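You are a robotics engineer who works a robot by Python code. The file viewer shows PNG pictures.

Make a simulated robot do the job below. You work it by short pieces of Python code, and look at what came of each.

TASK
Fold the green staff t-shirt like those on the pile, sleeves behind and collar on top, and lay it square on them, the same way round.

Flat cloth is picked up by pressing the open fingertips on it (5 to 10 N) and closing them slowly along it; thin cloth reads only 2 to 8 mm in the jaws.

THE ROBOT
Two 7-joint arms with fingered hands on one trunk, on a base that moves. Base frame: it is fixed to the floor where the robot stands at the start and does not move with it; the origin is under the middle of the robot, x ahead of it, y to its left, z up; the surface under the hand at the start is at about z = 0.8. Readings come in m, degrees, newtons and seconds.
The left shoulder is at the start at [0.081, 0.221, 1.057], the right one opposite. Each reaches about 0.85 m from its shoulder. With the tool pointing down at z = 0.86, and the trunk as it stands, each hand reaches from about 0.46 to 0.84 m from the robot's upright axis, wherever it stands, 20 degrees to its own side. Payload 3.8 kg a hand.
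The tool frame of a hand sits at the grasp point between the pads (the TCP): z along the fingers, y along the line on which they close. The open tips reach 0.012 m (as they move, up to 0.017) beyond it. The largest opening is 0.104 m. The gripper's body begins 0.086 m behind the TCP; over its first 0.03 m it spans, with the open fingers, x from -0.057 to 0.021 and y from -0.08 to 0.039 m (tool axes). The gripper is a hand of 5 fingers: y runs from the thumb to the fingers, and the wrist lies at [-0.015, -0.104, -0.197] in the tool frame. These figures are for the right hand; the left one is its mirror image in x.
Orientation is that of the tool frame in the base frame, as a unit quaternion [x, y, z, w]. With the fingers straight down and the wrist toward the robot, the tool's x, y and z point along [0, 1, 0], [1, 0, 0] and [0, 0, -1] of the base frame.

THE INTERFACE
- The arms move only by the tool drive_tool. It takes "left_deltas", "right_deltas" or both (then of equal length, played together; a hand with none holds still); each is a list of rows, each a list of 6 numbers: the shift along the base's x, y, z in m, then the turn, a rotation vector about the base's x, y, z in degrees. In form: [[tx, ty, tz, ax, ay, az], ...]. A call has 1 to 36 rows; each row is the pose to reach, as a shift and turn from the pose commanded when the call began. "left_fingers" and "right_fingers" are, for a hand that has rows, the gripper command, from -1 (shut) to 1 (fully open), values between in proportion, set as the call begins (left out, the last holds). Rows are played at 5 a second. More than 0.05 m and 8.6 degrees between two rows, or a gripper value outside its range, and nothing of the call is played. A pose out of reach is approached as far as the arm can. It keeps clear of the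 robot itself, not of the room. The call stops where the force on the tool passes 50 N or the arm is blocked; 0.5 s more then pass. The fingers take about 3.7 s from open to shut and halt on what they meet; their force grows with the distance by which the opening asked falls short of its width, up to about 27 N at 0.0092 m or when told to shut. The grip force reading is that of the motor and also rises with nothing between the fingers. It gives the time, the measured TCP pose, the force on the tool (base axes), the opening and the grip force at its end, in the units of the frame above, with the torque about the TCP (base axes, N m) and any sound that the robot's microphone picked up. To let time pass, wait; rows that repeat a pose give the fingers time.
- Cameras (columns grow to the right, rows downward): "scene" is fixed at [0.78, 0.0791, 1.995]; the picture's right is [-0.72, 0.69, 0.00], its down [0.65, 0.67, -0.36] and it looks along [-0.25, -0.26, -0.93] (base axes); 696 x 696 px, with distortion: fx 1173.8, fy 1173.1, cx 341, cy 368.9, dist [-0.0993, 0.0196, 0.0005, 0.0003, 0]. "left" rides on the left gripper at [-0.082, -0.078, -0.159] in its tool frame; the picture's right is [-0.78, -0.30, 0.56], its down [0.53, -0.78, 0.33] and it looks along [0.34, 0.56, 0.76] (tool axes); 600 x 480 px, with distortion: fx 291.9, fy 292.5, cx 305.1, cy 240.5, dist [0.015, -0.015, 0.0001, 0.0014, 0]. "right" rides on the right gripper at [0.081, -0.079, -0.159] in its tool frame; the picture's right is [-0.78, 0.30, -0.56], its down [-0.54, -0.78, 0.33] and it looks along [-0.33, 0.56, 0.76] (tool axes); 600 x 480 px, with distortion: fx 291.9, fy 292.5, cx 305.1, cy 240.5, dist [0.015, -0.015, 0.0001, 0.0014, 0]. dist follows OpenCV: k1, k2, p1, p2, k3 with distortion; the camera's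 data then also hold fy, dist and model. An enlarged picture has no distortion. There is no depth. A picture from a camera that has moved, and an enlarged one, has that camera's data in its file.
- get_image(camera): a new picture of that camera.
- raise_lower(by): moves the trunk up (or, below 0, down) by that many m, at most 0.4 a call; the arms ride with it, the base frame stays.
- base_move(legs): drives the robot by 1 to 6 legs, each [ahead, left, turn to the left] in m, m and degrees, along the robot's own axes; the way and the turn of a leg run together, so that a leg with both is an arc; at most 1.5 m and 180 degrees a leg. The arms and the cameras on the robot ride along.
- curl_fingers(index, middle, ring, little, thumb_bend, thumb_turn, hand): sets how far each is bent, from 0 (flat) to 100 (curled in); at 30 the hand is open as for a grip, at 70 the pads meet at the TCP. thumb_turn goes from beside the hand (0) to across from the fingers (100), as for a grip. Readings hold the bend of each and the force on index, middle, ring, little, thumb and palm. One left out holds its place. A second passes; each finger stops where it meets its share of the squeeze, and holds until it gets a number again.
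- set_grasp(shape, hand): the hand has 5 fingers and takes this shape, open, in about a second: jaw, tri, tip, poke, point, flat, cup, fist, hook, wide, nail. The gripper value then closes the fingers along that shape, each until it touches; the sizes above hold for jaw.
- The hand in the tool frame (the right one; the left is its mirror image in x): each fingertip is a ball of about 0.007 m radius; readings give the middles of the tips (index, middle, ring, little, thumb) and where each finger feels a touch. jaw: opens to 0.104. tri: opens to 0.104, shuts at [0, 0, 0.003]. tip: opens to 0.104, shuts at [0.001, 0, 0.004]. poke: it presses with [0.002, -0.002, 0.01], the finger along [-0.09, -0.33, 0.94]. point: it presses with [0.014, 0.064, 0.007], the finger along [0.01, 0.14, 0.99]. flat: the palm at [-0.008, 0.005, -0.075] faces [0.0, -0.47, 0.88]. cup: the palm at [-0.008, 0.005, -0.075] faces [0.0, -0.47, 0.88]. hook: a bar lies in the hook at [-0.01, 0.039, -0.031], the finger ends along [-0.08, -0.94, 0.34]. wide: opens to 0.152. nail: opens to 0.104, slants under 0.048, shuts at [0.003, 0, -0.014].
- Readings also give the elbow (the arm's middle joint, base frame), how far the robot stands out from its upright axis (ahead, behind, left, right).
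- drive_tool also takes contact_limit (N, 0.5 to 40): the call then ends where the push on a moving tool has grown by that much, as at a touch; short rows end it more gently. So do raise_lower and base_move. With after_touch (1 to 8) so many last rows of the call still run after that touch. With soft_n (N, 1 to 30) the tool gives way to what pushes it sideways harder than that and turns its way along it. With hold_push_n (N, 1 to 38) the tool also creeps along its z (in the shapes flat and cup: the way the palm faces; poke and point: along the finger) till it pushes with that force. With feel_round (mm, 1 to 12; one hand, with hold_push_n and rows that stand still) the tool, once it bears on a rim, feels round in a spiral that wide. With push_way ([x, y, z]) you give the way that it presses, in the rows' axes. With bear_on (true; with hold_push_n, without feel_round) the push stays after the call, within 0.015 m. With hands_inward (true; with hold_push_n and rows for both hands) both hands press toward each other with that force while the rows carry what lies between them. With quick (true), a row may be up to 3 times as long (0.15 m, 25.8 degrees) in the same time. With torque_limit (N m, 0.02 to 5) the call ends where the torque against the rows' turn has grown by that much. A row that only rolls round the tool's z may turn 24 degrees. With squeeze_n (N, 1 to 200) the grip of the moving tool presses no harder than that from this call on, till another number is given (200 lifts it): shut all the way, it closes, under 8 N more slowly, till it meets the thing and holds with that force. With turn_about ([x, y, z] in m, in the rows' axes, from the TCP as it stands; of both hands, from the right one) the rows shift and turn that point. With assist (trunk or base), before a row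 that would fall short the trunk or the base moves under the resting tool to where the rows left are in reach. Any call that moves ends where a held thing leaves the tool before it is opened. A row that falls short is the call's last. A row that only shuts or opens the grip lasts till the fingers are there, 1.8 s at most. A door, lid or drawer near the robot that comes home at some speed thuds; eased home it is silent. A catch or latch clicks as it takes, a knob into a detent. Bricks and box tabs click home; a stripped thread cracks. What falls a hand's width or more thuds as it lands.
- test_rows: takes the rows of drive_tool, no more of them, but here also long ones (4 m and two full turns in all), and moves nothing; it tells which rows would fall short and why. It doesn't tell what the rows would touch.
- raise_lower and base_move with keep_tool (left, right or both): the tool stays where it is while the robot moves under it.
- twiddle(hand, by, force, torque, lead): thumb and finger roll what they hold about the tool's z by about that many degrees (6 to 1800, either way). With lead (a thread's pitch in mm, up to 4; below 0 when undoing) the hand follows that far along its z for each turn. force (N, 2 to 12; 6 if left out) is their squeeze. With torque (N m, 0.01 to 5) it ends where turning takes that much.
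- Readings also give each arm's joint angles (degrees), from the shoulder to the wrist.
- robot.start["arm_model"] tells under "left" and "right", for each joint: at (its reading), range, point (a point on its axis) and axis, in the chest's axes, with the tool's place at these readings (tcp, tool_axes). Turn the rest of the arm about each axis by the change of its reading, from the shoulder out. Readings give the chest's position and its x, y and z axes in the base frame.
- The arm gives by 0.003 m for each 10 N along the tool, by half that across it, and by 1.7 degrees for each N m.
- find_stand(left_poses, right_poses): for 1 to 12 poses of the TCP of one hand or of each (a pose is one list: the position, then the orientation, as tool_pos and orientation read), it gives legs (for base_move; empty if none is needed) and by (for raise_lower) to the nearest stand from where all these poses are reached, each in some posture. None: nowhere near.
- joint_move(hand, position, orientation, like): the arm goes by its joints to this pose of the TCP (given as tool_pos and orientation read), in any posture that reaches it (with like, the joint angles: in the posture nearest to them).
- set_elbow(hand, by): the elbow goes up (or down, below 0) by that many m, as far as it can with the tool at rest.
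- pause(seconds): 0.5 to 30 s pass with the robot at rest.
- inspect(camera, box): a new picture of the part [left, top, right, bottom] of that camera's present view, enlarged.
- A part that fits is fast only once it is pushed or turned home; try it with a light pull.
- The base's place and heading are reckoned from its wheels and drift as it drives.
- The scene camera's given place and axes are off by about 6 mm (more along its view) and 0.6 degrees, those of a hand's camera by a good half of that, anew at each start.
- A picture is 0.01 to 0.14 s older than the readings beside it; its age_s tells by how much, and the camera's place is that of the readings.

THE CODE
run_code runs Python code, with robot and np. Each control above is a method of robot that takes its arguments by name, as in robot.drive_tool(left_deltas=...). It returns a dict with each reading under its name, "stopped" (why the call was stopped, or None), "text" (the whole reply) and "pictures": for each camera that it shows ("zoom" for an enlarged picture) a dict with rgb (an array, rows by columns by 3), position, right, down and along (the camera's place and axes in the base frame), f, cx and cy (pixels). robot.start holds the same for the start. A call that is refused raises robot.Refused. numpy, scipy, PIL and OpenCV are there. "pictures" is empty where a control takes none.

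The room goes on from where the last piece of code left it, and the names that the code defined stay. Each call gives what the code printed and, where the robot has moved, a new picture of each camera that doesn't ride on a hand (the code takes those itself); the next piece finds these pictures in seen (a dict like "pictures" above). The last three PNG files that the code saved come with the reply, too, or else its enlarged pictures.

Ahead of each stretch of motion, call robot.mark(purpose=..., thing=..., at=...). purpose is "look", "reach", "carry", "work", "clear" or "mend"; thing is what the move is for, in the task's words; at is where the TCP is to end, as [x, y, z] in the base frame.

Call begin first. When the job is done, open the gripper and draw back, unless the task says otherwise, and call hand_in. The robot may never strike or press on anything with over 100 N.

Request:
begin()

```text
The code runs in /workdir/runs/start0.
clock: 0.0
left_tool_pos: [0.5948, 0.0491, 1.1206]
left_orientation: [0.705, 0.709, -0.003, -0.002]
left_contact_force: [0.0, 0.0, 0.0]
left_torque: [0.0, 0.0, 0.0]
left_finger_gap: 0.1037
left_grasp_force: 0.1
left_shape: jaw
left_bend: [30.0, 30.0, 30.0, 30.0, 30.0, 97.0]
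left_finger forces: [0.0, 0.0, 0.0, 0.0, 0.1, 0.0]
left_fingertips: [[-0.0058, 0.058, 0.0029], [0.0107, 0.0597, 0.0041], [0.0279, 0.0609, 0.0004], [0.0435, 0.0568, -0.019], [0.0002, -0.0589, 0.0016]]
left_joint angles: [126.1, 23.6, -74.5, 80.6, 74.6, -97.0, 54.5]
left_elbow: [0.3379, 0.312, 1.166]
right_tool_pos: [0.448, -0.3881, 1.0319]
right_orientation: [0.71, 0.705, -0.004, -0.003]
right_contact_force: [0.0, 0.0, 0.0]
right_torque: [0.0, 0.0, 0.0]
right_finger_gap: 0.1037
right_grasp_force: 0.1
right_shape: jaw
right_bend: [30.0, 30.0, 30.0, 30.0, 30.0, 97.0]
right_finger forces: [0.1, 0.1, 0.0, 0.0, 0.1, 0.0]
right_fingertips: [[0.0054, 0.0574, 0.003], [-0.0113, 0.0595, 0.0044], [-0.0281, 0.0592, 0.0004], [-0.0436, 0.0569, -0.0189], [0.0, -0.0597, 0.0027]]
right_joint angles: [51.3, 115.4, -16.7, 119.7, 105.6, -64.4, 22.6]
right_elbow: [0.033, -0.4892, 1.168]
trunk travel left (down, up): [-0.145, 0.311]
robot x, y, heading: [-0.0012, -0.0017, -0.0]
stands out: [0.67, 0.32, 0.39, 0.56]
chest position: [0.0427, -0.0002, 1.0663]
chest axes: [[0.9681, 0.0001, -0.2504], [0.0, 1.0, 0.0001], [0.2504, -0.0001, 0.9681]]
at 0 s; pictures: scene
```

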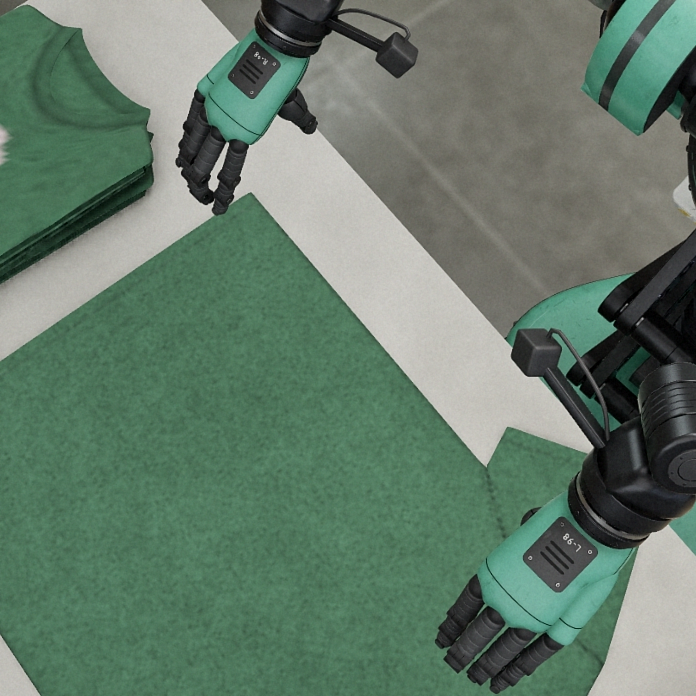

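```python
from PIL import Image
import cv2
print(robot.start.keys())
print(robot.start['arm_model'])
L=robot.get_image(camera='left'); R=robot.get_image(camera='right')
print(L.keys())
for n,r in (('left',L),('right',R)):
    p=r['pictures'][n]
    print({k:v for k,v in p.items() if k!='rgb'})
    Image.fromarray(p['rgb']).resize((1200,960),Image.LANCZOS).save(f'{n}.png')
print({k:v for k,v in robot.start['pictures']['scene'].items() if k!='rgb'})
```

```text
dict_keys(['stopped', 'text', 'clock', 'left_tool_pos', 'left_orientation', 'left_contact_force', 'left_torque', 'left_finger_gap', 'left_grasp_force', 'left_shape', 'left_bend', 'left_finger forces', 'left_fingertips', 'left_joint angles', 'left_elbow', 'right_tool_pos', 'right_orientation', 'right_contact_force', 'right_torque', 'right_finger_gap', 'right_grasp_force', 'right_shape', 'right_bend', 'right_finger forces', 'right_fingertips', 'right_joint angles', 'right_elbow', 'trunk travel left (down, up)', 'robot x, y, heading', 'stands out', 'chest position', 'chest axes', 'pictures', 'arm_model'])
{'left': {'at': [126.05, 23.57, -74.46, 80.57, 74.64, -96.95, 54.45], 'range': [[-66.0, 170.0], [-23.0, 147.0], [-147.0, 147.0], [2.0, 144.0], [-164.0, 164.0], [-115.0, 115.0], [-172.0, 172.0]], 'point': [[0.0396, 0.1522, 0.0002], [0.0396, 0.2212, 0.0002], [0.1046, 0.2562, 0.0475], [0.2605, 0.3118, 0.1709], [0.3101, 0.2432, 0.2397], [0.3709, 0.0636, 0.3569], [0.4138, 0.0638, 0.3224]], 'axis': [[0.0, -1.0, 0.0001], [-0.5887, 0.0001, 0.8083], [-0.7409, -0.3998, -0.5396], [0.6538, -0.2457, -0.7157], [-0.2729, 0.8056, -0.5259], [-0.5074, -0.585, -0.6328], [-0.7783, -0.0041, 0.6279]], 'slides': [False, False, False, False, False, False, False], 'tcp': [0.5204, 0.0493, 0.1911], 'tool_axes': [[-0.006, 1.0, -0.0009], [0.9698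, 0.006, 0.2438], [0.2438, 0.0006, -0.9698]]}, 'right': {'at': [51.33, 115.39, -16.71, 119.7, 105.55, -64.41, 22.56], 'range': [[-66.0, 170.0], [-23.0, 147.0], [-147.0, 147.0], [2.0, 144.0], [-164.0, 164.0], [-115.0, 115.0], [-172.0, 172.0]], 'point': [[0.0396, -0.152, 0.0002], [0.0396, -0.221, 0.0002], [0.0103, -0.3002, 0.0237], [-0.0344, -0.4885, 0.0958], [0.0591, -0.4777, 0.1507], [0.2513, -0.4018, 0.2346], [0.2941, -0.4021, 0.2]], 'axis': [[0.0, -1.0, 0.0001], [-0.6246, 0.0, -0.7809], [-0.3348, -0.9034, 0.2679], [-0.4961, 0.4107, 0.765], [0.8618, 0.3405, 0.3761], [0.2351, -0.925, 0.2986], [0.7777, -0.0052, -0.6286]], 'slides': [False, False, False, False, False, False, False], 'tcp': [0.4006, -0.3878, 0.0686], 'tool_axes': [[0.0065, 1.0, -0.0003], [0.9701, -0.0063, 0.2428], [0.2428, -0.0018, -0.9701]]}}
dict_keys(['stopped', 'text', 'taken', 'pictures'])
{'position': array([ 0.5171, -0.0318,  1.2793]), 'right': array([-0.296 , -0.7769, -0.5558]), 'down': array([-0.7815,  0.5314, -0.3267]), 'along': array([ 0.5492,  0.3376, -0.7644]), 'f': 291.9, 'cx': 305.1, 'cy': 240.5, 'fy': 292.5, 'dist': array([ 0.015 , -0.015 ,  0.0001,  0.0014,  0.    ]), 'model': 'radial', 'age_s': 0.029}
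{'position': array([ 0.3717, -0.3059,  1.1913]), 'right': array([ 0.2944, -0.7775,  0.5557]), 'down': array([-0.7833, -0.5294, -0.3257]), 'along': array([ 0.5474, -0.3394, -0.7649]), 'f': 291.9, 'cx': 305.1, 'cy': 240.5, 'fy': 292.5, 'dist': array([ 0.015 , -0.015 ,  0.0001,  0.0014,  0.    ]), 'model': 'radial', 'age_s': 0.05}
{'position': array([0.78  , 0.0791, 1.995 ]), 'right': array([-0.7213,  0.6927,  0.    ]), 'down': array([ 0.647 ,  0.6737, -0.3571]), 'along': array([-0.2473, -0.2575, -0.9341]), 'f': 1173.8, 'cx': 341.0, 'cy': 368.9, 'fy': 1173.1, 'dist': array([-0.0993,  0.0196,  0.0005,  0.0003,  0.    ]), 'model': 'radial', 'age_s': 0.066}
at 0 s; pictures: left.png, right.png
```

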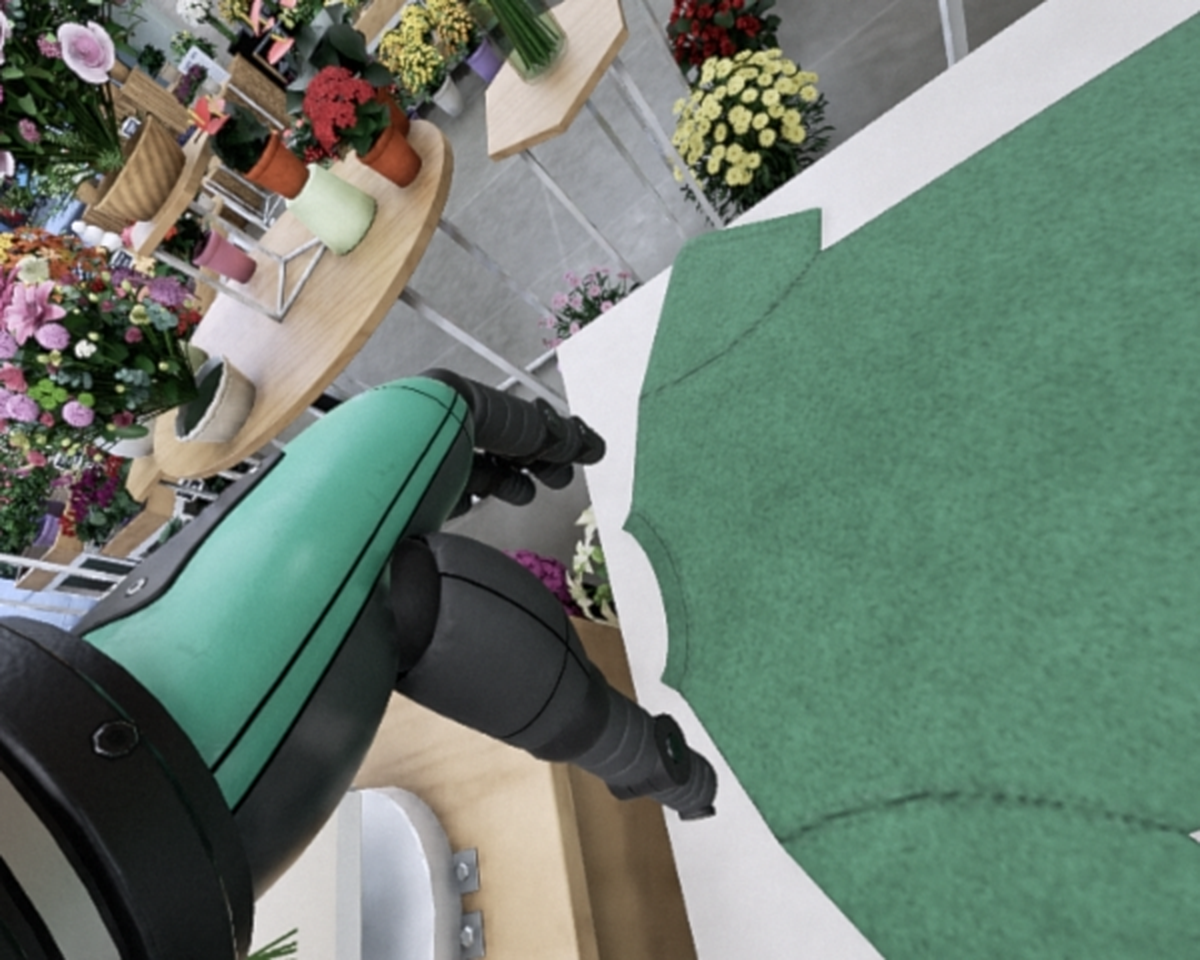

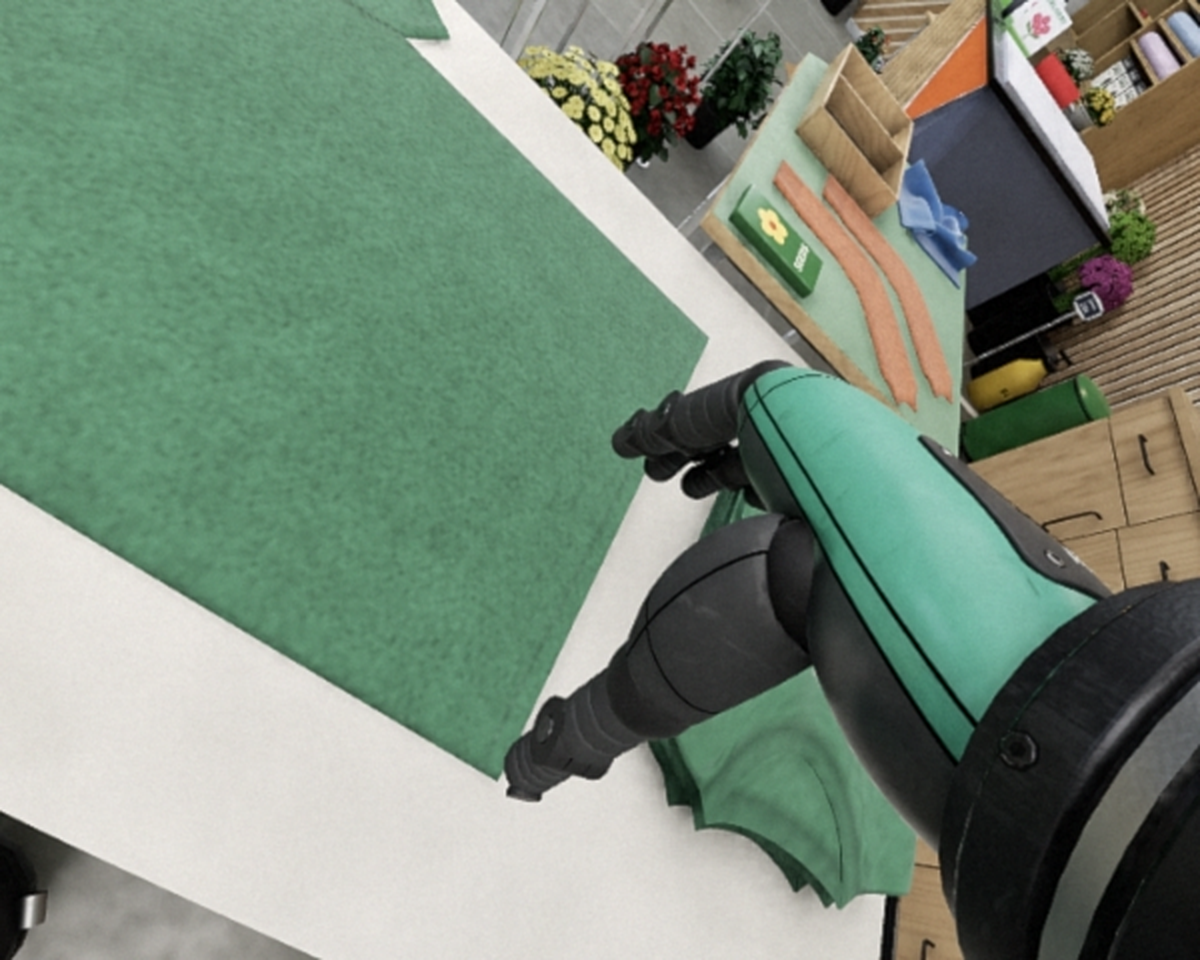

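```python
def camK(p):
    K=np.array([[p['f'],0,p['cx']],[0,p.get('fy',p['f']),p['cy']],[0,0,1.]])
    d=np.array(p.get('dist',np.zeros(5)),float)
    Rm=np.array([p['right'],p['down'],p['along']],float)
    return K,d,Rm,np.array(p['position'],float)
def proj(p,P):
    K,d,Rm,c=camK(p)
    P=np.asarray(P,float).reshape(-1,3)
    Q=(P-c)@Rm.T
    z=Q[:,2]; x=Q[:,0]/z; y=Q[:,1]/z
    r2=x*x+y*y
    k=1+d[0]*r2+d[1]*r2**2+d[4]*r2**3
    xd=x*k+2*d[2]*x*y+d[3]*(r2+2*x*x); yd=y*k+d[2]*(r2+2*y*y)+2*d[3]*x*y
    uv=np.stack([K[0,0]*xd+K[0,2],K[1,1]*yd+K[1,2]],1)
    uv[(z<0.01)|(r2>2.6)]=-1000
    return uv
def ray(p,u,v):
    K,d,Rm,c=camK(p)
    n=cv2.undistortPoints(np.array([[[u,v]]],float),K,d)[0,0]
    r=Rm.T@np.array([n[0],n[1],1.]); return c,r/np.linalg.norm(r)
def bp(p,u,v,z=0.8):
    c,r=ray(p,u,v); return c+r*(z-c[2])/r[2]
def tri(obs):
    A=np.zeros((3,3));b=np.zeros(3)
    for p,u,v in obs:
        c,r=ray(p,u,v); M=np.eye(3)-np.outer(r,r); A+=M;b+=M@c
    X=np.linalg.solve(A,b)
    return X,[np.linalg.norm(np.cross(X-ray(p,u,v)[0],ray(p,u,v)[1])) for p,u,v in obs]
def ortho(p,z=0.8,xr=(0.15,1.25),yr=(-0.85,0.65),s=800,grid=0.1):
    xs=np.arange(xr[1],xr[0],-1/s); ys=np.arange(yr[1],yr[0],-1/s)
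    X,Y=np.meshgrid(xs,ys,indexing='ij')
    uv=proj(p,np.stack([X.ravel(),Y.ravel(),np.full(X.size,z)],1)).astype(np.float32)
    im=cv2.remap(p['rgb'],uv[:,0].reshape(X.shape),uv[:,1].reshape(X.shape),cv2.INTER_CUBIC)
    im=np.ascontiguousarray(im)
    if grid:
        ov=im.copy()
        for x in np.arange(np.ceil(xr[0]/grid)*grid,xr[1],grid):
            r=int(round((xr[1]-x)*s)); cv2.line(ov,(0,r),(im.shape[1],r),(255,255,0),1); cv2.putText(im,f'{x:.2f}',(2,r-2),0,0.4,(255,0,0),1);cv2.putText(ov,f'{x:.2f}',(2,r-2),0,0.4,(255,0,0),1)
        for y in np.arange(np.ceil(yr[0]/grid)*grid,yr[1],grid):
            c=int(round((yr[1]-y)*s)); cv2.line(ov,(c,0),(c,im.shape[0]),(255,255,0),1); cv2.putText(im,f'{y:.2f}',(c+2,12),0,0.4,(255,0,0),1);cv2.putText(ov,f'{y:.2f}',(c+2,12),0,0.4,(255,0,0),1)
        im=cv2.addWeighted(im,0.65,ov,0.35,0)
    return im
S0=robot.start['pictures']['scene']; L0=L['pictures']['left']; R0=R['pictures']['right']
for n,p in (('oS',S0),('oL',L0),('oR',R0)):
    Image.fromarray(ortho(p)).save(n+'.png')
print(tri([(S0,251,192),(R0,249,389)]))
print(tri([(S0,487,467),(L0,595,418)]))
print(tri([(L0,411,125),(R0,203,19)]))
print(tri([(L0,410,104),(R0,224,19)]))
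```

```text
(array([ 0.40286171, -0.45766343,  0.84914476]), [np.float64(0.0005046875874798262), np.float64(0.0005046875874797084)])
(array([ 0.46076487, -0.05522709,  0.9030715 ]), [np.float64(0.004573656386253207), np.float64(0.004573656386253263)])
(array([ 0.95289521, -0.11976385,  0.79208824]), [np.float64(0.0007617027396656013), np.float64(0.0007617027396655674)])
(array([ 0.99824767, -0.14281709,  0.79369128]), [np.float64(0.0013990407366920449), np.float64(0.0013990407366923344)])
at 0 s; pictures: oS.png, oL.png, oR.png
```

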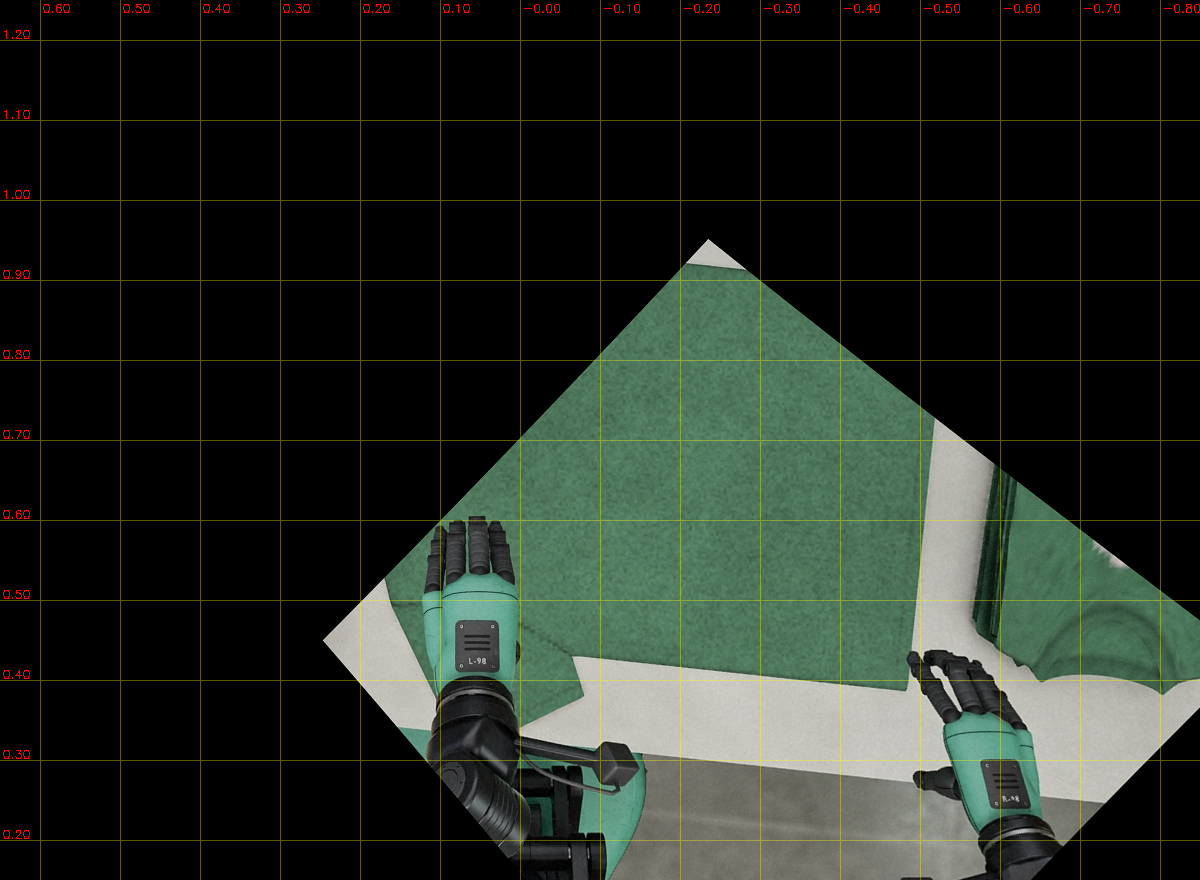

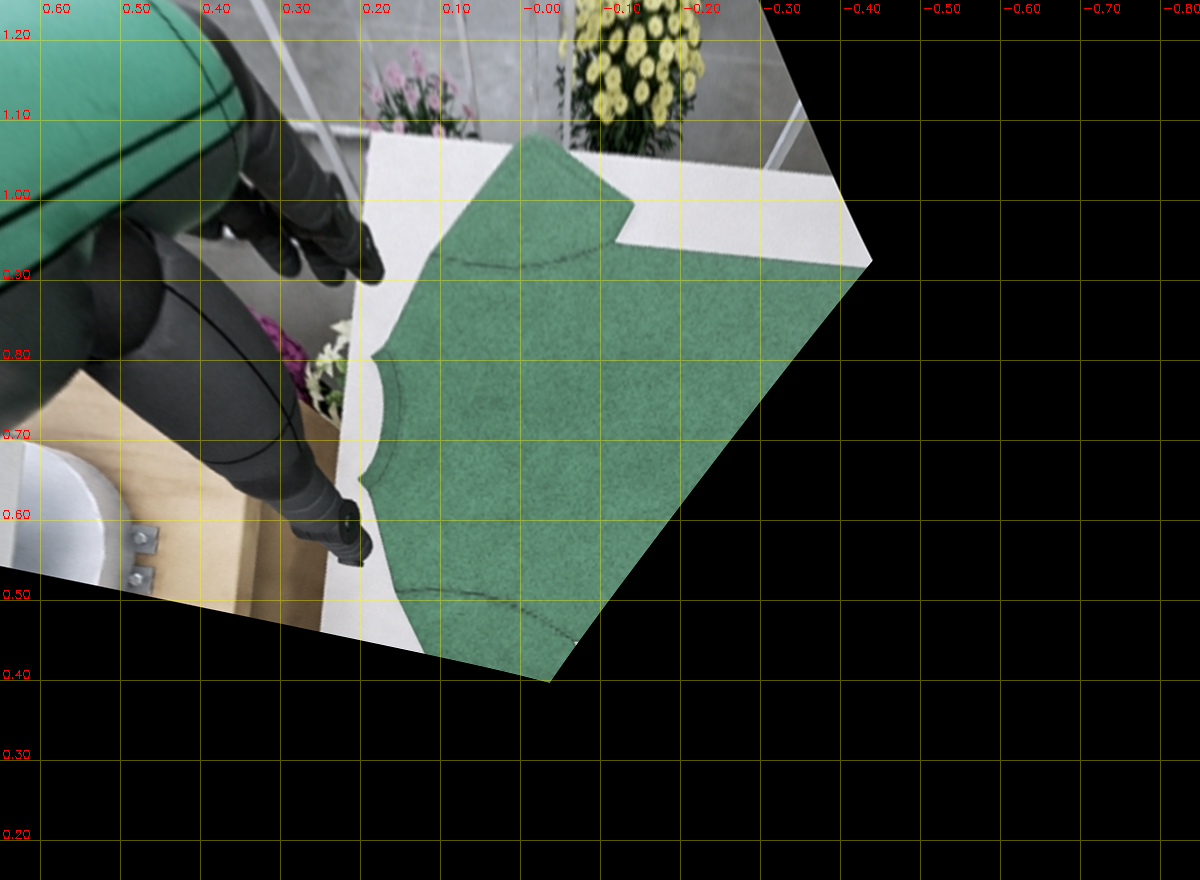

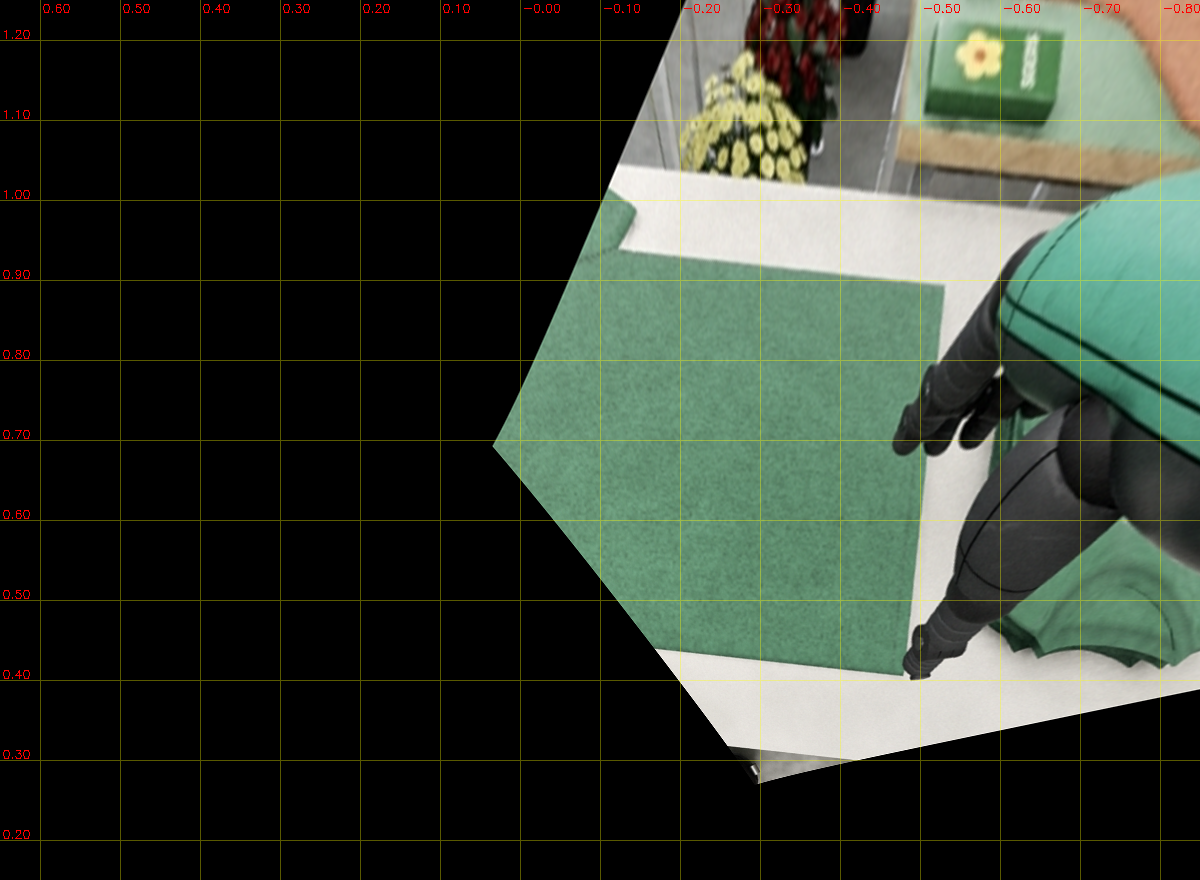

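```python
a=robot.inspect(camera='scene',box=[0,0,180,180]); b=robot.inspect(camera='scene',box=[0,120,180,300]); c=robot.inspect(camera='right',box=[300,230,500,470])
Za,Zb,Zc=a['pictures']['zoom'],b['pictures']['zoom'],c['pictures']['zoom']
print(Za['rgb'].shape,Zc['rgb'].shape)
```

```text
(696, 696, 3) (479, 600, 3)
at 0 s; pictures: 004_zoom.png, 005_zoom.png, 006_zoom.png
```

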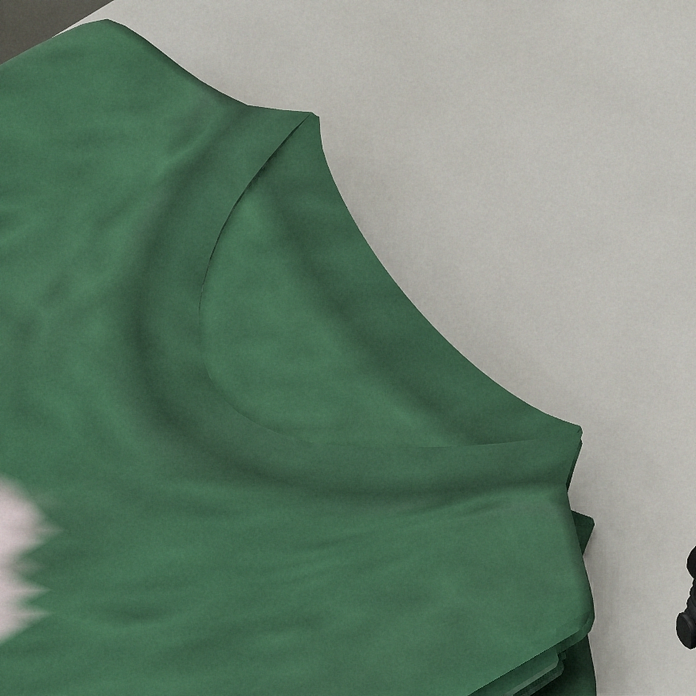

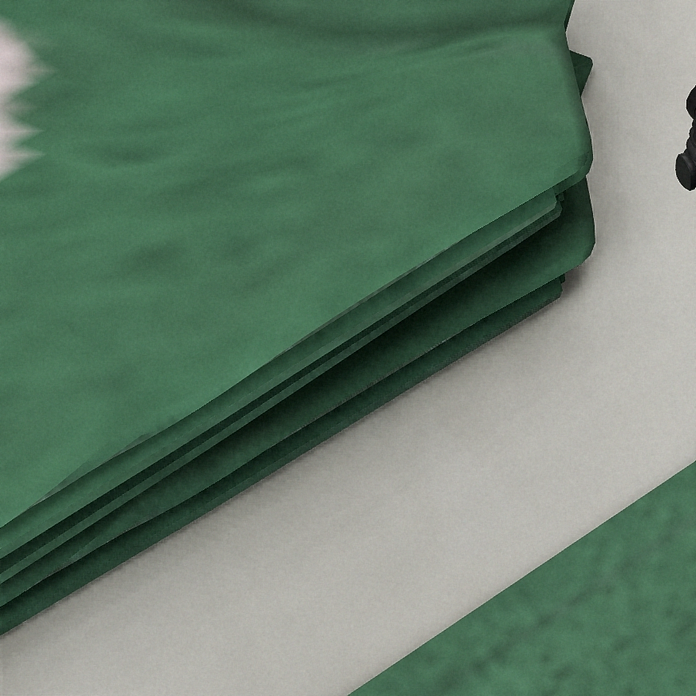

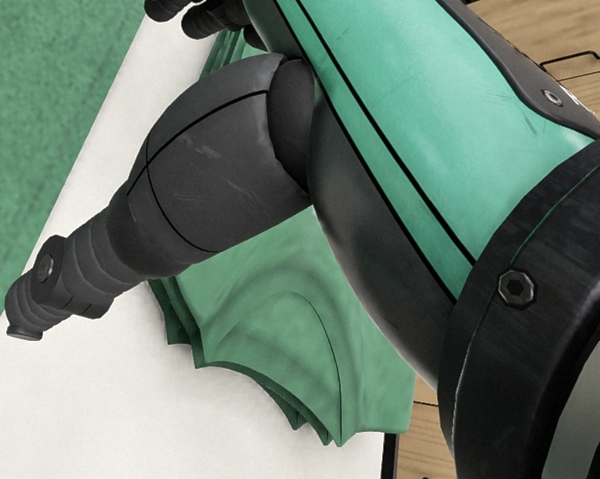

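```python
from scipy.spatial.transform import Rotation as Rot
def tips(r,h):
    Rm=Rot.from_quat(r[h+'_orientation']).as_matrix()
    return np.array(r[h+'_tool_pos'])+np.array(r[h+'_fingertips'])@Rm.T
def mark_pts(p,P,scale=1,col=(255,0,0),im=None):
    if im is None: im=cv2.resize(p['rgb'],None,fx=scale,fy=scale,interpolation=cv2.INTER_CUBIC)
    for i,(u,v) in enumerate(proj(p,P)):
        cv2.circle(im,(int(round((u+.5)*scale)),int(round((v+.5)*scale))),3,col,-1)
    return im
st=robot.start
z1=robot.inspect(camera='scene',box=[160,70,330,240])['pictures']['zoom']
z2=robot.inspect(camera='scene',box=[410,496,610,696])['pictures']['zoom']
Image.fromarray(mark_pts(z1,tips(st,'right'))).save('a.png')
Image.fromarray(mark_pts(z2,tips(st,'left'))).save('b.png')
Image.fromarray(np.hstack([mark_pts(L0,tips(st,'left'),1),mark_pts(R0,tips(st,'right'),1)])).save('c.png')
print(tri([(Za,316,115),(Zc,340,446)]), tri([(Za,581,428),(Zc,195,367)]), tri([(Za,103,19),(Zc,410,431)]))
```

```text
(array([ 0.4071919 , -0.752826  ,  0.85772606]), [np.float64(0.006930646402365841), np.float64(0.006930646402365807)]) (array([ 0.41810917, -0.61117294,  0.85085128]), [np.float64(0.007070371511019179), np.float64(0.0070703715110191825)]) (array([ 0.43557351, -0.81967361,  0.8685488 ]), [np.float64(0.006430143560395429), np.float64(0.006430143560395628)])
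at 0 s; pictures: a.png, b.png, c.png
```

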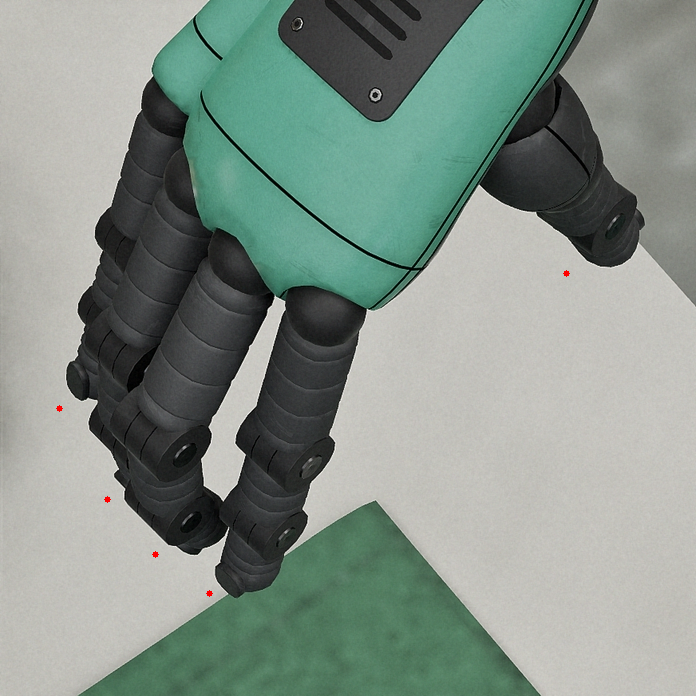

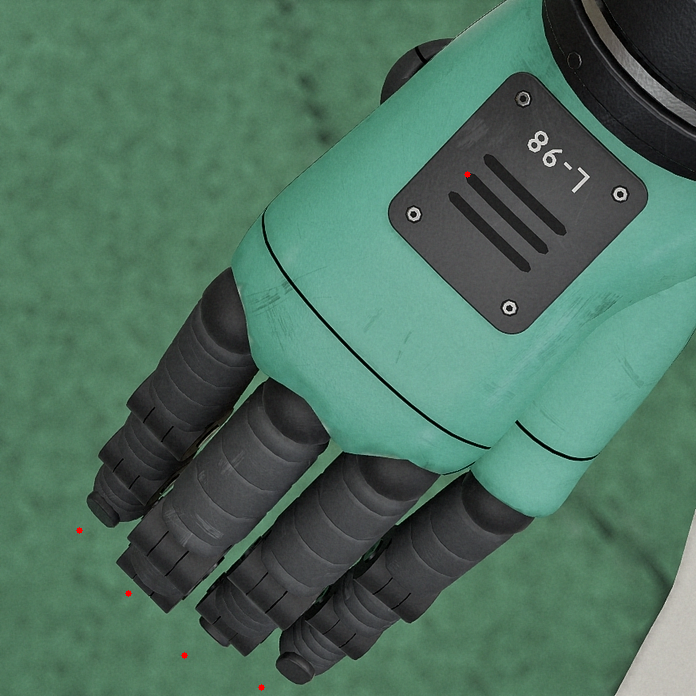

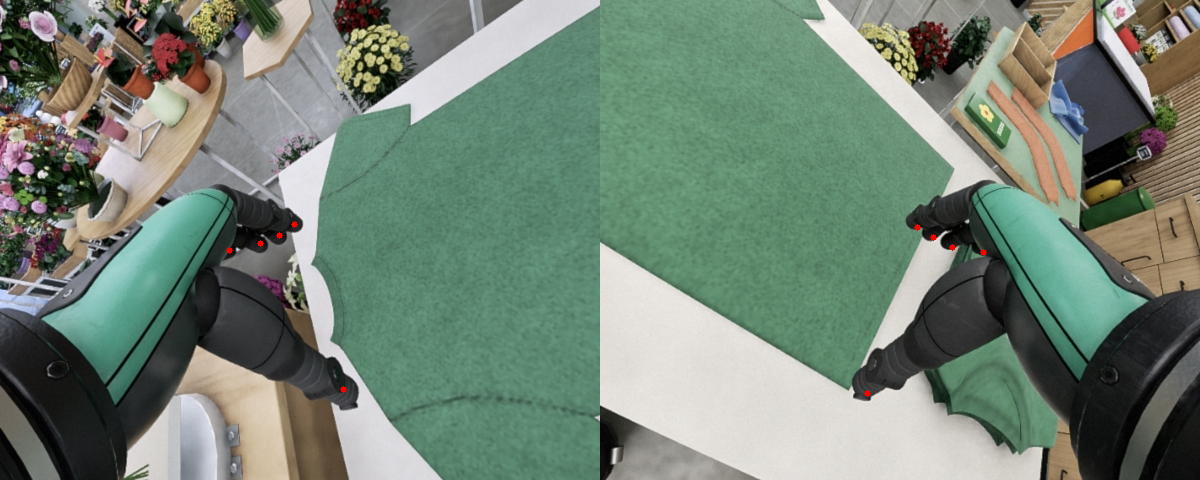

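```python
_r=np.array(S0['right']);_d=np.array(S0['down'])
Rc=Rot.from_rotvec((-8.5*_d-7.5*_r)/1173.8).as_matrix()
def fixS(p):
    q=dict(p)
    for k in('right','down','along'): q[k]=Rc@np.array(p[k])
    return q
S0c=fixS(S0)
print(proj(S0,[[0.45,-0.3,0.8]]),proj(S0c,[[0.45,-0.3,0.8]]))
print('hem',tri([(S0c,251.5,192.3),(R0,249,389)]),bp(S0c,251.5,192.3),bp(R0,249,389))
print('armpit',bp(S0c,487,467),bp(L0,595,418))
Zac=fixS(Za);Zbc=fixS(Zb)
for o in ([(Zac,316,115),(Zc,340,446)],[(Zac,581,428),(Zc,195,367)],[(Zac,103,19),(Zc,410,431)],[(Zac,593,520),(Zc,168,343)]): print(tri(o))
print('wheel',bp(R0,20,455,0.08),bp(R0,5,430,0.15))
print('base',[bp(S0c,506,338,z) for z in (0.2,0.3,0.4)])
qd=[0.7071,0.7071,0,0]
for P in ([1.03,-0.04,0.81],[0.97,-0.02,0.81]):
    print(robot.find_stand(left_poses=[P+qd],right_poses=[[0.88,-0.50,0.81]+qd])['text'])
print(robot.test_rows(left_deltas=[[0.97-0.5948,0,0.81-1.1206,0,0,0]])['text'])
z3=robot.inspect(camera='scene',box=[480,180,696,440])
z4=robot.inspect(camera='right',box=[0,380,130,480])
z5=robot.inspect(camera='right',box=[335,225,405,285])['pictures']['zoom']
```

```text
[[318.73910163 330.71678562]] [[327.23636559 323.2185373 ]]
hem (array([ 0.4057385 , -0.47153339,  0.81731718]), [np.float64(0.000325124794405675), np.float64(0.0003251247944055517)]) [ 0.40021148 -0.47999372  0.8       ] [ 0.40728237 -0.47883171  0.8       ]
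armpit [ 0.44161663 -0.06370717  0.8       ] [ 0.44701208 -0.06722657  0.8       ]
(array([ 0.4118431 , -0.76775513,  0.84164794]), [np.float64(0.002069538990215305), np.float64(0.002069538990215282)])
(array([ 0.42246877, -0.62795206,  0.82720095]), [np.float64(0.003926436257684945), np.float64(0.003926436257684795)])
(array([ 0.44110167, -0.83339859,  0.85535855]), [np.float64(0.0013841515096329614), np.float64(0.0013841515096326058)])
(array([ 0.43364561, -0.61482838,  0.80554964]), [np.float64(0.002000137769706315), np.float64(0.0020001377697064565)])
wheel [ 0.13773739 -0.27792148  0.08      ] [ 0.18785184 -0.22206969  0.15      ]
base [array([ 0.08969328, -0.26660893,  0.2       ]), array([ 0.12815048, -0.24734938,  0.3       ]), array([ 0.16660768, -0.22808983,  0.4       ])]
legs: [[0.225, -0.225, 0.0], [0.0, 0.0, -15.0]]
by: 0.0
legs: [[0.225, -0.225, 0.0], [0.0, 0.0, -15.0]]
by: 0.0
left hand would fall short: row 1 (row 1: the arm is stretched; short by 0.25 m and 0.0 degrees; no clear posture reaches the last pose from here; it does with the base 0.2 m ahead and 0.0 to the left and the trunk moved by -0.15; with assist the robot looks for a place from which the rows are in reach)
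left fingertips at the last pose, as now bent (base frame): [[1.028, 0.044, 0.807], [1.029, 0.061, 0.806], [1.03, 0.078, 0.81], [1.027, 0.093, 0.829], [0.911, 0.049, 0.809]]
at 0 s; pictures: scene, 012_zoom.png, 013_zoom.png, 014_zoom.png
```

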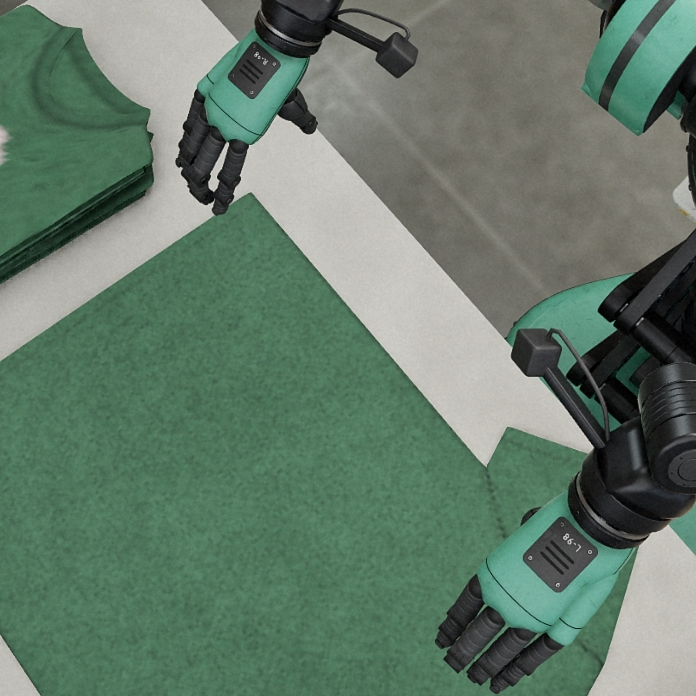

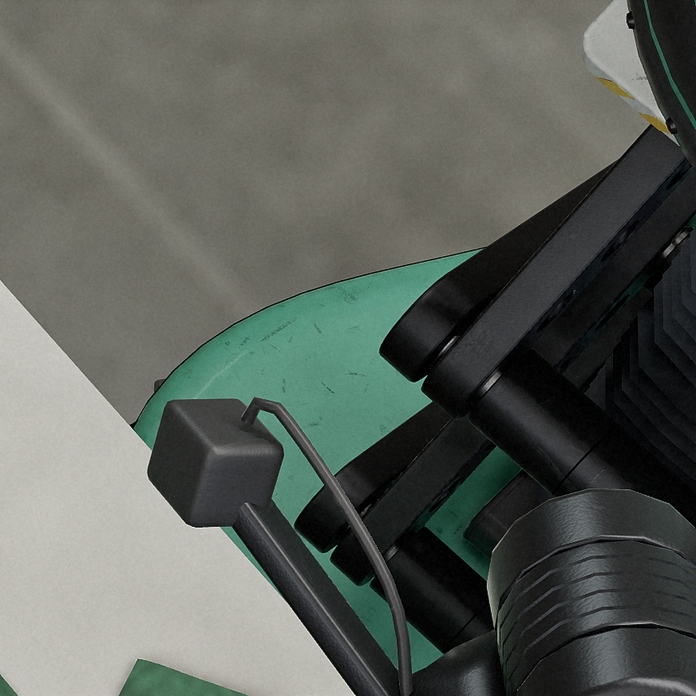

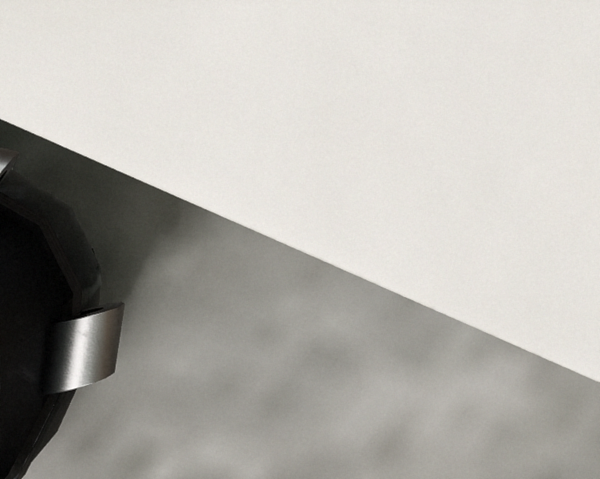

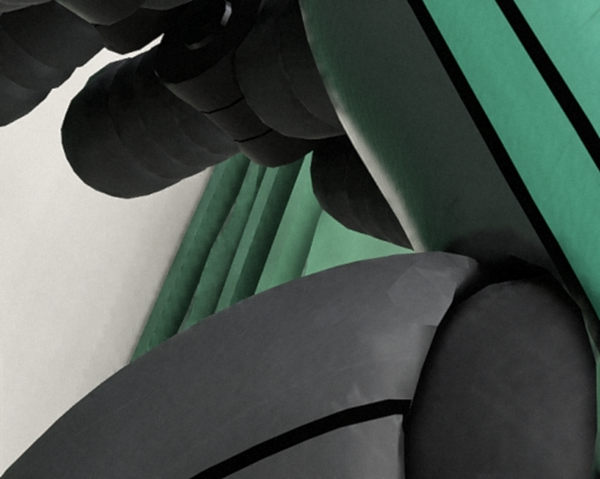

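```python
z6=robot.inspect(camera='left',box=[300,70,440,182])['pictures']['zoom']
z7=robot.inspect(camera='left',box=[270,240,420,360])['pictures']['zoom']
z8=robot.inspect(camera='scene',box=[440,400,696,696])['pictures']['zoom']
z3p=fixS(z3['pictures']['zoom'])
for uv in ((380,345),(296,522),(600,400),(135,425)):
    print(uv,[np.round(bp(z3p,*uv,z),3).tolist() for z in (0.3,0.45,0.6,0.75)])
```

```text
(380, 345) [[-0.013, -0.181, 0.3], [0.057, -0.158, 0.45], [0.127, -0.135, 0.6], [0.197, -0.112, 0.75]]
(296, 522) [[0.105, -0.14, 0.3], [0.165, -0.121, 0.45], [0.225, -0.101, 0.6], [0.284, -0.082, 0.75]]
(600, 400) [[-0.08, -0.068, 0.3], [-0.004, -0.055, 0.45], [0.072, -0.042, 0.6], [0.148, -0.029, 0.75]]
(135, 425) [[0.129, -0.247, 0.3], [0.186, -0.218, 0.45], [0.244, -0.189, 0.6], [0.301, -0.16, 0.75]]
at 0 s; pictures: 016_zoom.png, 017_zoom.png, 018_zoom.png
```

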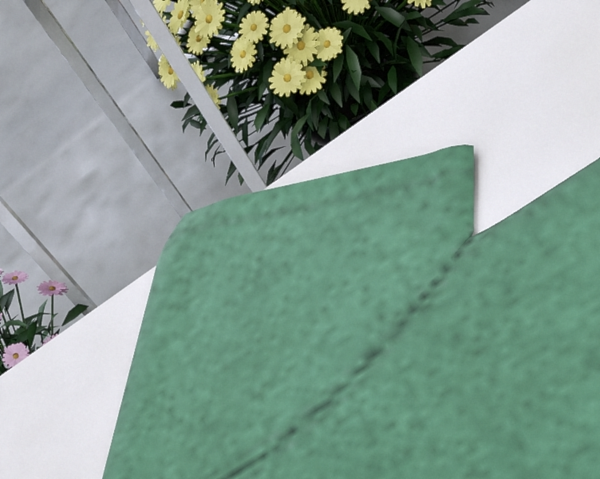

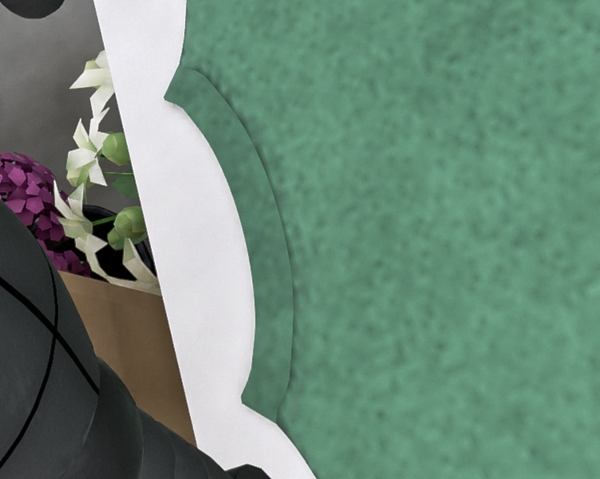

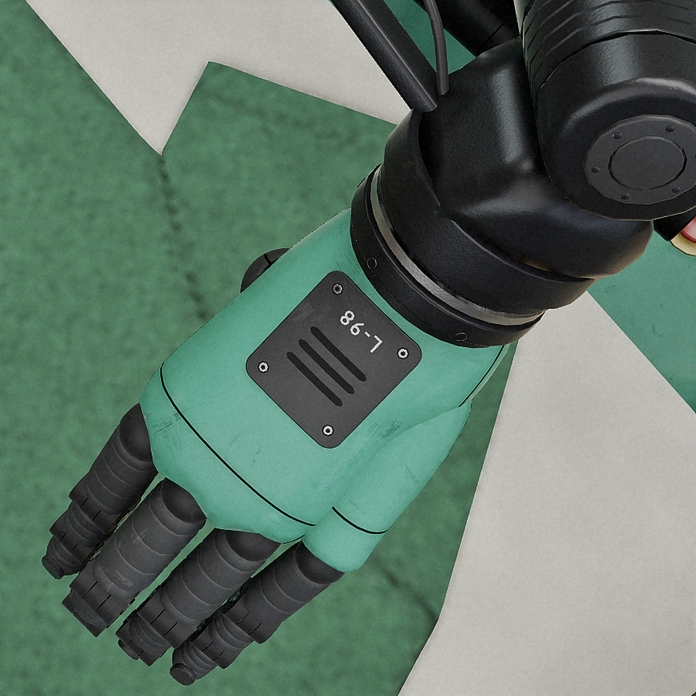

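```python
from scipy.optimize import least_squares
AM=robot.start['arm_model']
def fk(h,q):
    m=AM[h]; Rm=np.eye(3); t=np.zeros(3); pts=[]
    for i in range(7):
        a=np.array(m['axis'][i]); a/=np.linalg.norm(a); p=np.array(m['point'][i])
        pts.append(Rm@p+t)
        Ri=Rot.from_rotvec(a*np.radians(q[i]-m['at'][i])).as_matrix()
        t=Rm@(p-Ri@p)+t; Rm=Rm@Ri
    return Rm@np.array(m['tcp'])+t, Rm@np.array(m['tool_axes']).T, np.array(pts)
CH0=(np.array(st['chest position'])-np.array([-0.0012,-0.0017,0]),np.array(st['chest axes']).T)
def Rz(a): return Rot.from_euler('z',a,degrees=True).as_matrix()
def chest(base,ch=None):
    ch=ch or CH0
    return Rz(base[2])@ch[0]+np.array([base[0],base[1],0]),Rz(base[2])@ch[1]
RD=np.array([[0,1,0],[1,0,0],[0,0,-1.]]).T
def ori(yaw,tilt=0,roll=0):
    # tilt>0: fingers point out along the tool's y; roll about the closing line
    return Rz(yaw)@Rot.from_euler('y',-tilt,degrees=True).as_matrix()@Rot.from_euler('x',roll,degrees=True).as_matrix()@RD
def ik(h,P,Rm,base,q0=None,ch=None,marg=4):
    c,Rc_=chest(base,ch); Pl=Rc_.T@(np.array(P)-c); Rl=Rc_.T@Rm
    rg=np.array(AM[h]['range']); lo=rg[:,0]+marg; hi=rg[:,1]-marg
    q0=np.clip(AM[h]['at'] if q0 is None else q0,lo+.1,hi-.1)
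    def f(q):
        p,R_,_=fk(h,q)
        return np.r_[(p-Pl)*100,Rot.from_matrix(R_@Rl.T).as_rotvec()*30,(q-q0)*0.0005]
    s=least_squares(f,q0,bounds=(lo,hi),max_nfev=80)
    p,R_,pts=fk(h,s.x)
    return s.x,np.linalg.norm(p-Pl),np.degrees(np.linalg.norm(Rot.from_matrix(R_@Rl.T).as_rotvec())),pts@Rc_.T+c
TH=-6.0
U=np.array([np.sin(np.radians(6)),np.cos(np.radians(6)),0]);V=np.array([U[1],-U[0],0]);O=np.array([0.650,-0.505,0])
def uv(u,v,z=0.8): return O+u*U+v*V+np.array([0,0,z])
def touv(P): P=np.asarray(P)-O; return np.round([P@U,P@V],3)
z8c=fixS(z8)
for n,P in dict(cuffF_lo=bp(z6,472,146),armpF=bp(z6,474,236),cuffF_edge=bp(z6,268,190),slF_edge=bp(z6,156,266),colF=bp(z7,164,97),colN=bp(z7,242,403),cuffN_lo=bp(z8c,210,62),cuffN2=bp(z8c,392,124),armpN=bp(z8c,162,155),shN=bp(z8c,440,618),slN=bp(z8c,516,345),hemN=bp(S0c,251.5,192.3),hemN_R=bp(R0,249,389),hemF=bp(R0,354,169),tabN=bp(z8c,696,415),tabN2=bp(S0c,205,0)).items(): print(n,np.round(P,3),touv(P))
for h in('left','right'):
    q=st[h+'_joint angles'];p,R_,pts=fk(h,q);print(CH0[1]@p+CH0[0], np.round(pts@CH0[1].T+CH0[0],3))
for bx in (0.1,0.14,0.18):
  for hd in (-6,-15,-25):
    for tilt in (0,10):
      b=(bx,-0.22,hd)
      ql,el,al,pl=ik('left',uv(0.48,0.30,0.812),ori(-6,tilt),b)
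      qr,er,ar,pr=ik('right',uv(0.03,0.22,0.812),ori(-6,tilt),b)
      print(b,tilt,round(el,3),round(al,1),round(er,3),round(ar,1))
```

```text
cuffF_lo [ 0.993 -0.143  0.8  ] [0.396 0.303]
armpF [ 0.947 -0.118  0.8  ] [0.416 0.255]
cuffF_edge [ 1.058 -0.06   0.8  ] [0.486 0.359]
slF_edge [1.067 0.008 0.8  ] [0.554 0.361]
colF [0.804 0.187 0.8  ] [0.704 0.081]
colN [0.65  0.203 0.8  ] [ 0.704 -0.074]
cuffN_lo [ 0.394 -0.079  0.8  ] [ 0.397 -0.3  ]
cuffN2 [ 0.355 -0.001  0.8  ] [ 0.47  -0.346]
armpN [ 0.442 -0.064  0.8  ] [ 0.417 -0.253]
shN [0.504 0.161 0.8  ] [ 0.647 -0.215]
slN [0.391 0.106 0.8  ] [ 0.58  -0.321]
hemN [ 0.4  -0.48  0.8 ] [-0.001 -0.251]
hemN_R [ 0.407 -0.479  0.8  ] [ 0.001 -0.244]
hemF [ 0.892 -0.531  0.8  ] [-0.     0.243]
tabN [0.358 0.181 0.8  ] [ 0.652 -0.362]
tabN2 [ 0.258 -0.725  0.8  ] [-0.259 -0.366]
[0.59555597 0.05128506 1.12120808] [[0.082 0.154 1.057]
 [0.082 0.223 1.057]
 [0.157 0.258 1.086]
 [0.339 0.313 1.167]
 [0.404 0.245 1.221]
 [0.492 0.065 1.319]
 [0.525 0.065 1.275]]
[ 0.44886131 -0.38607467  1.03226364] [[ 0.082 -0.15   1.057]
 [ 0.082 -0.219  1.057]
 [ 0.06  -0.299  1.087]
 [ 0.035 -0.487  1.168]
 [ 0.139 -0.476  1.197]
 [ 0.346 -0.4    1.23 ]
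 [ 0.379 -0.401  1.186]]
(0.1, -0.22, -6) 0 0.052 5.8 0.0 0.0
(0.1, -0.22, -6) 10 0.031 3.0 0.0 0.0
(0.1, -0.22, -15) 0 0.028 3.2 0.125 11.0
(0.1, -0.22, -15) 10 0.006 0.6 0.113 8.1
(0.1, -0.22, -25) 0 0.005 0.6 0.198 15.7
(0.1, -0.22, -25) 10 0.0 0.0 0.189 12.2
(0.14, -0.22, -6) 0 0.022 2.6 0.0 0.0
(0.14, -0.22, -6) 10 0.0 0.0 0.0 0.0
(0.14, -0.22, -15) 0 0.0 0.0 0.095 8.7
(0.14, -0.22, -15) 10 0.0 0.0 0.082 6.2
(0.14, -0.22, -25) 0 0.0 0.0 0.166 13.8
(0.14, -0.22, -25) 10 0.0 0.0 0.156 10.7
(0.18, -0.22, -6) 0 0.0 0.0 0.0 0.0
(0.18, -0.22, -6) 10 0.0 0.0 0.0 0.0
(0.18, -0.22, -15) 0 0.0 0.0 0.065 6.3
(0.18, -0.22, -15) 10 0.0 0.0 0.052 4.2
(0.18, -0.22, -25) 0 0.0 0.0 0.135 11.8
(0.18, -0.22, -25) 10 0.0 0.0 0.124 9.0
at 0 s; pictures: none, as the robot has not moved
```

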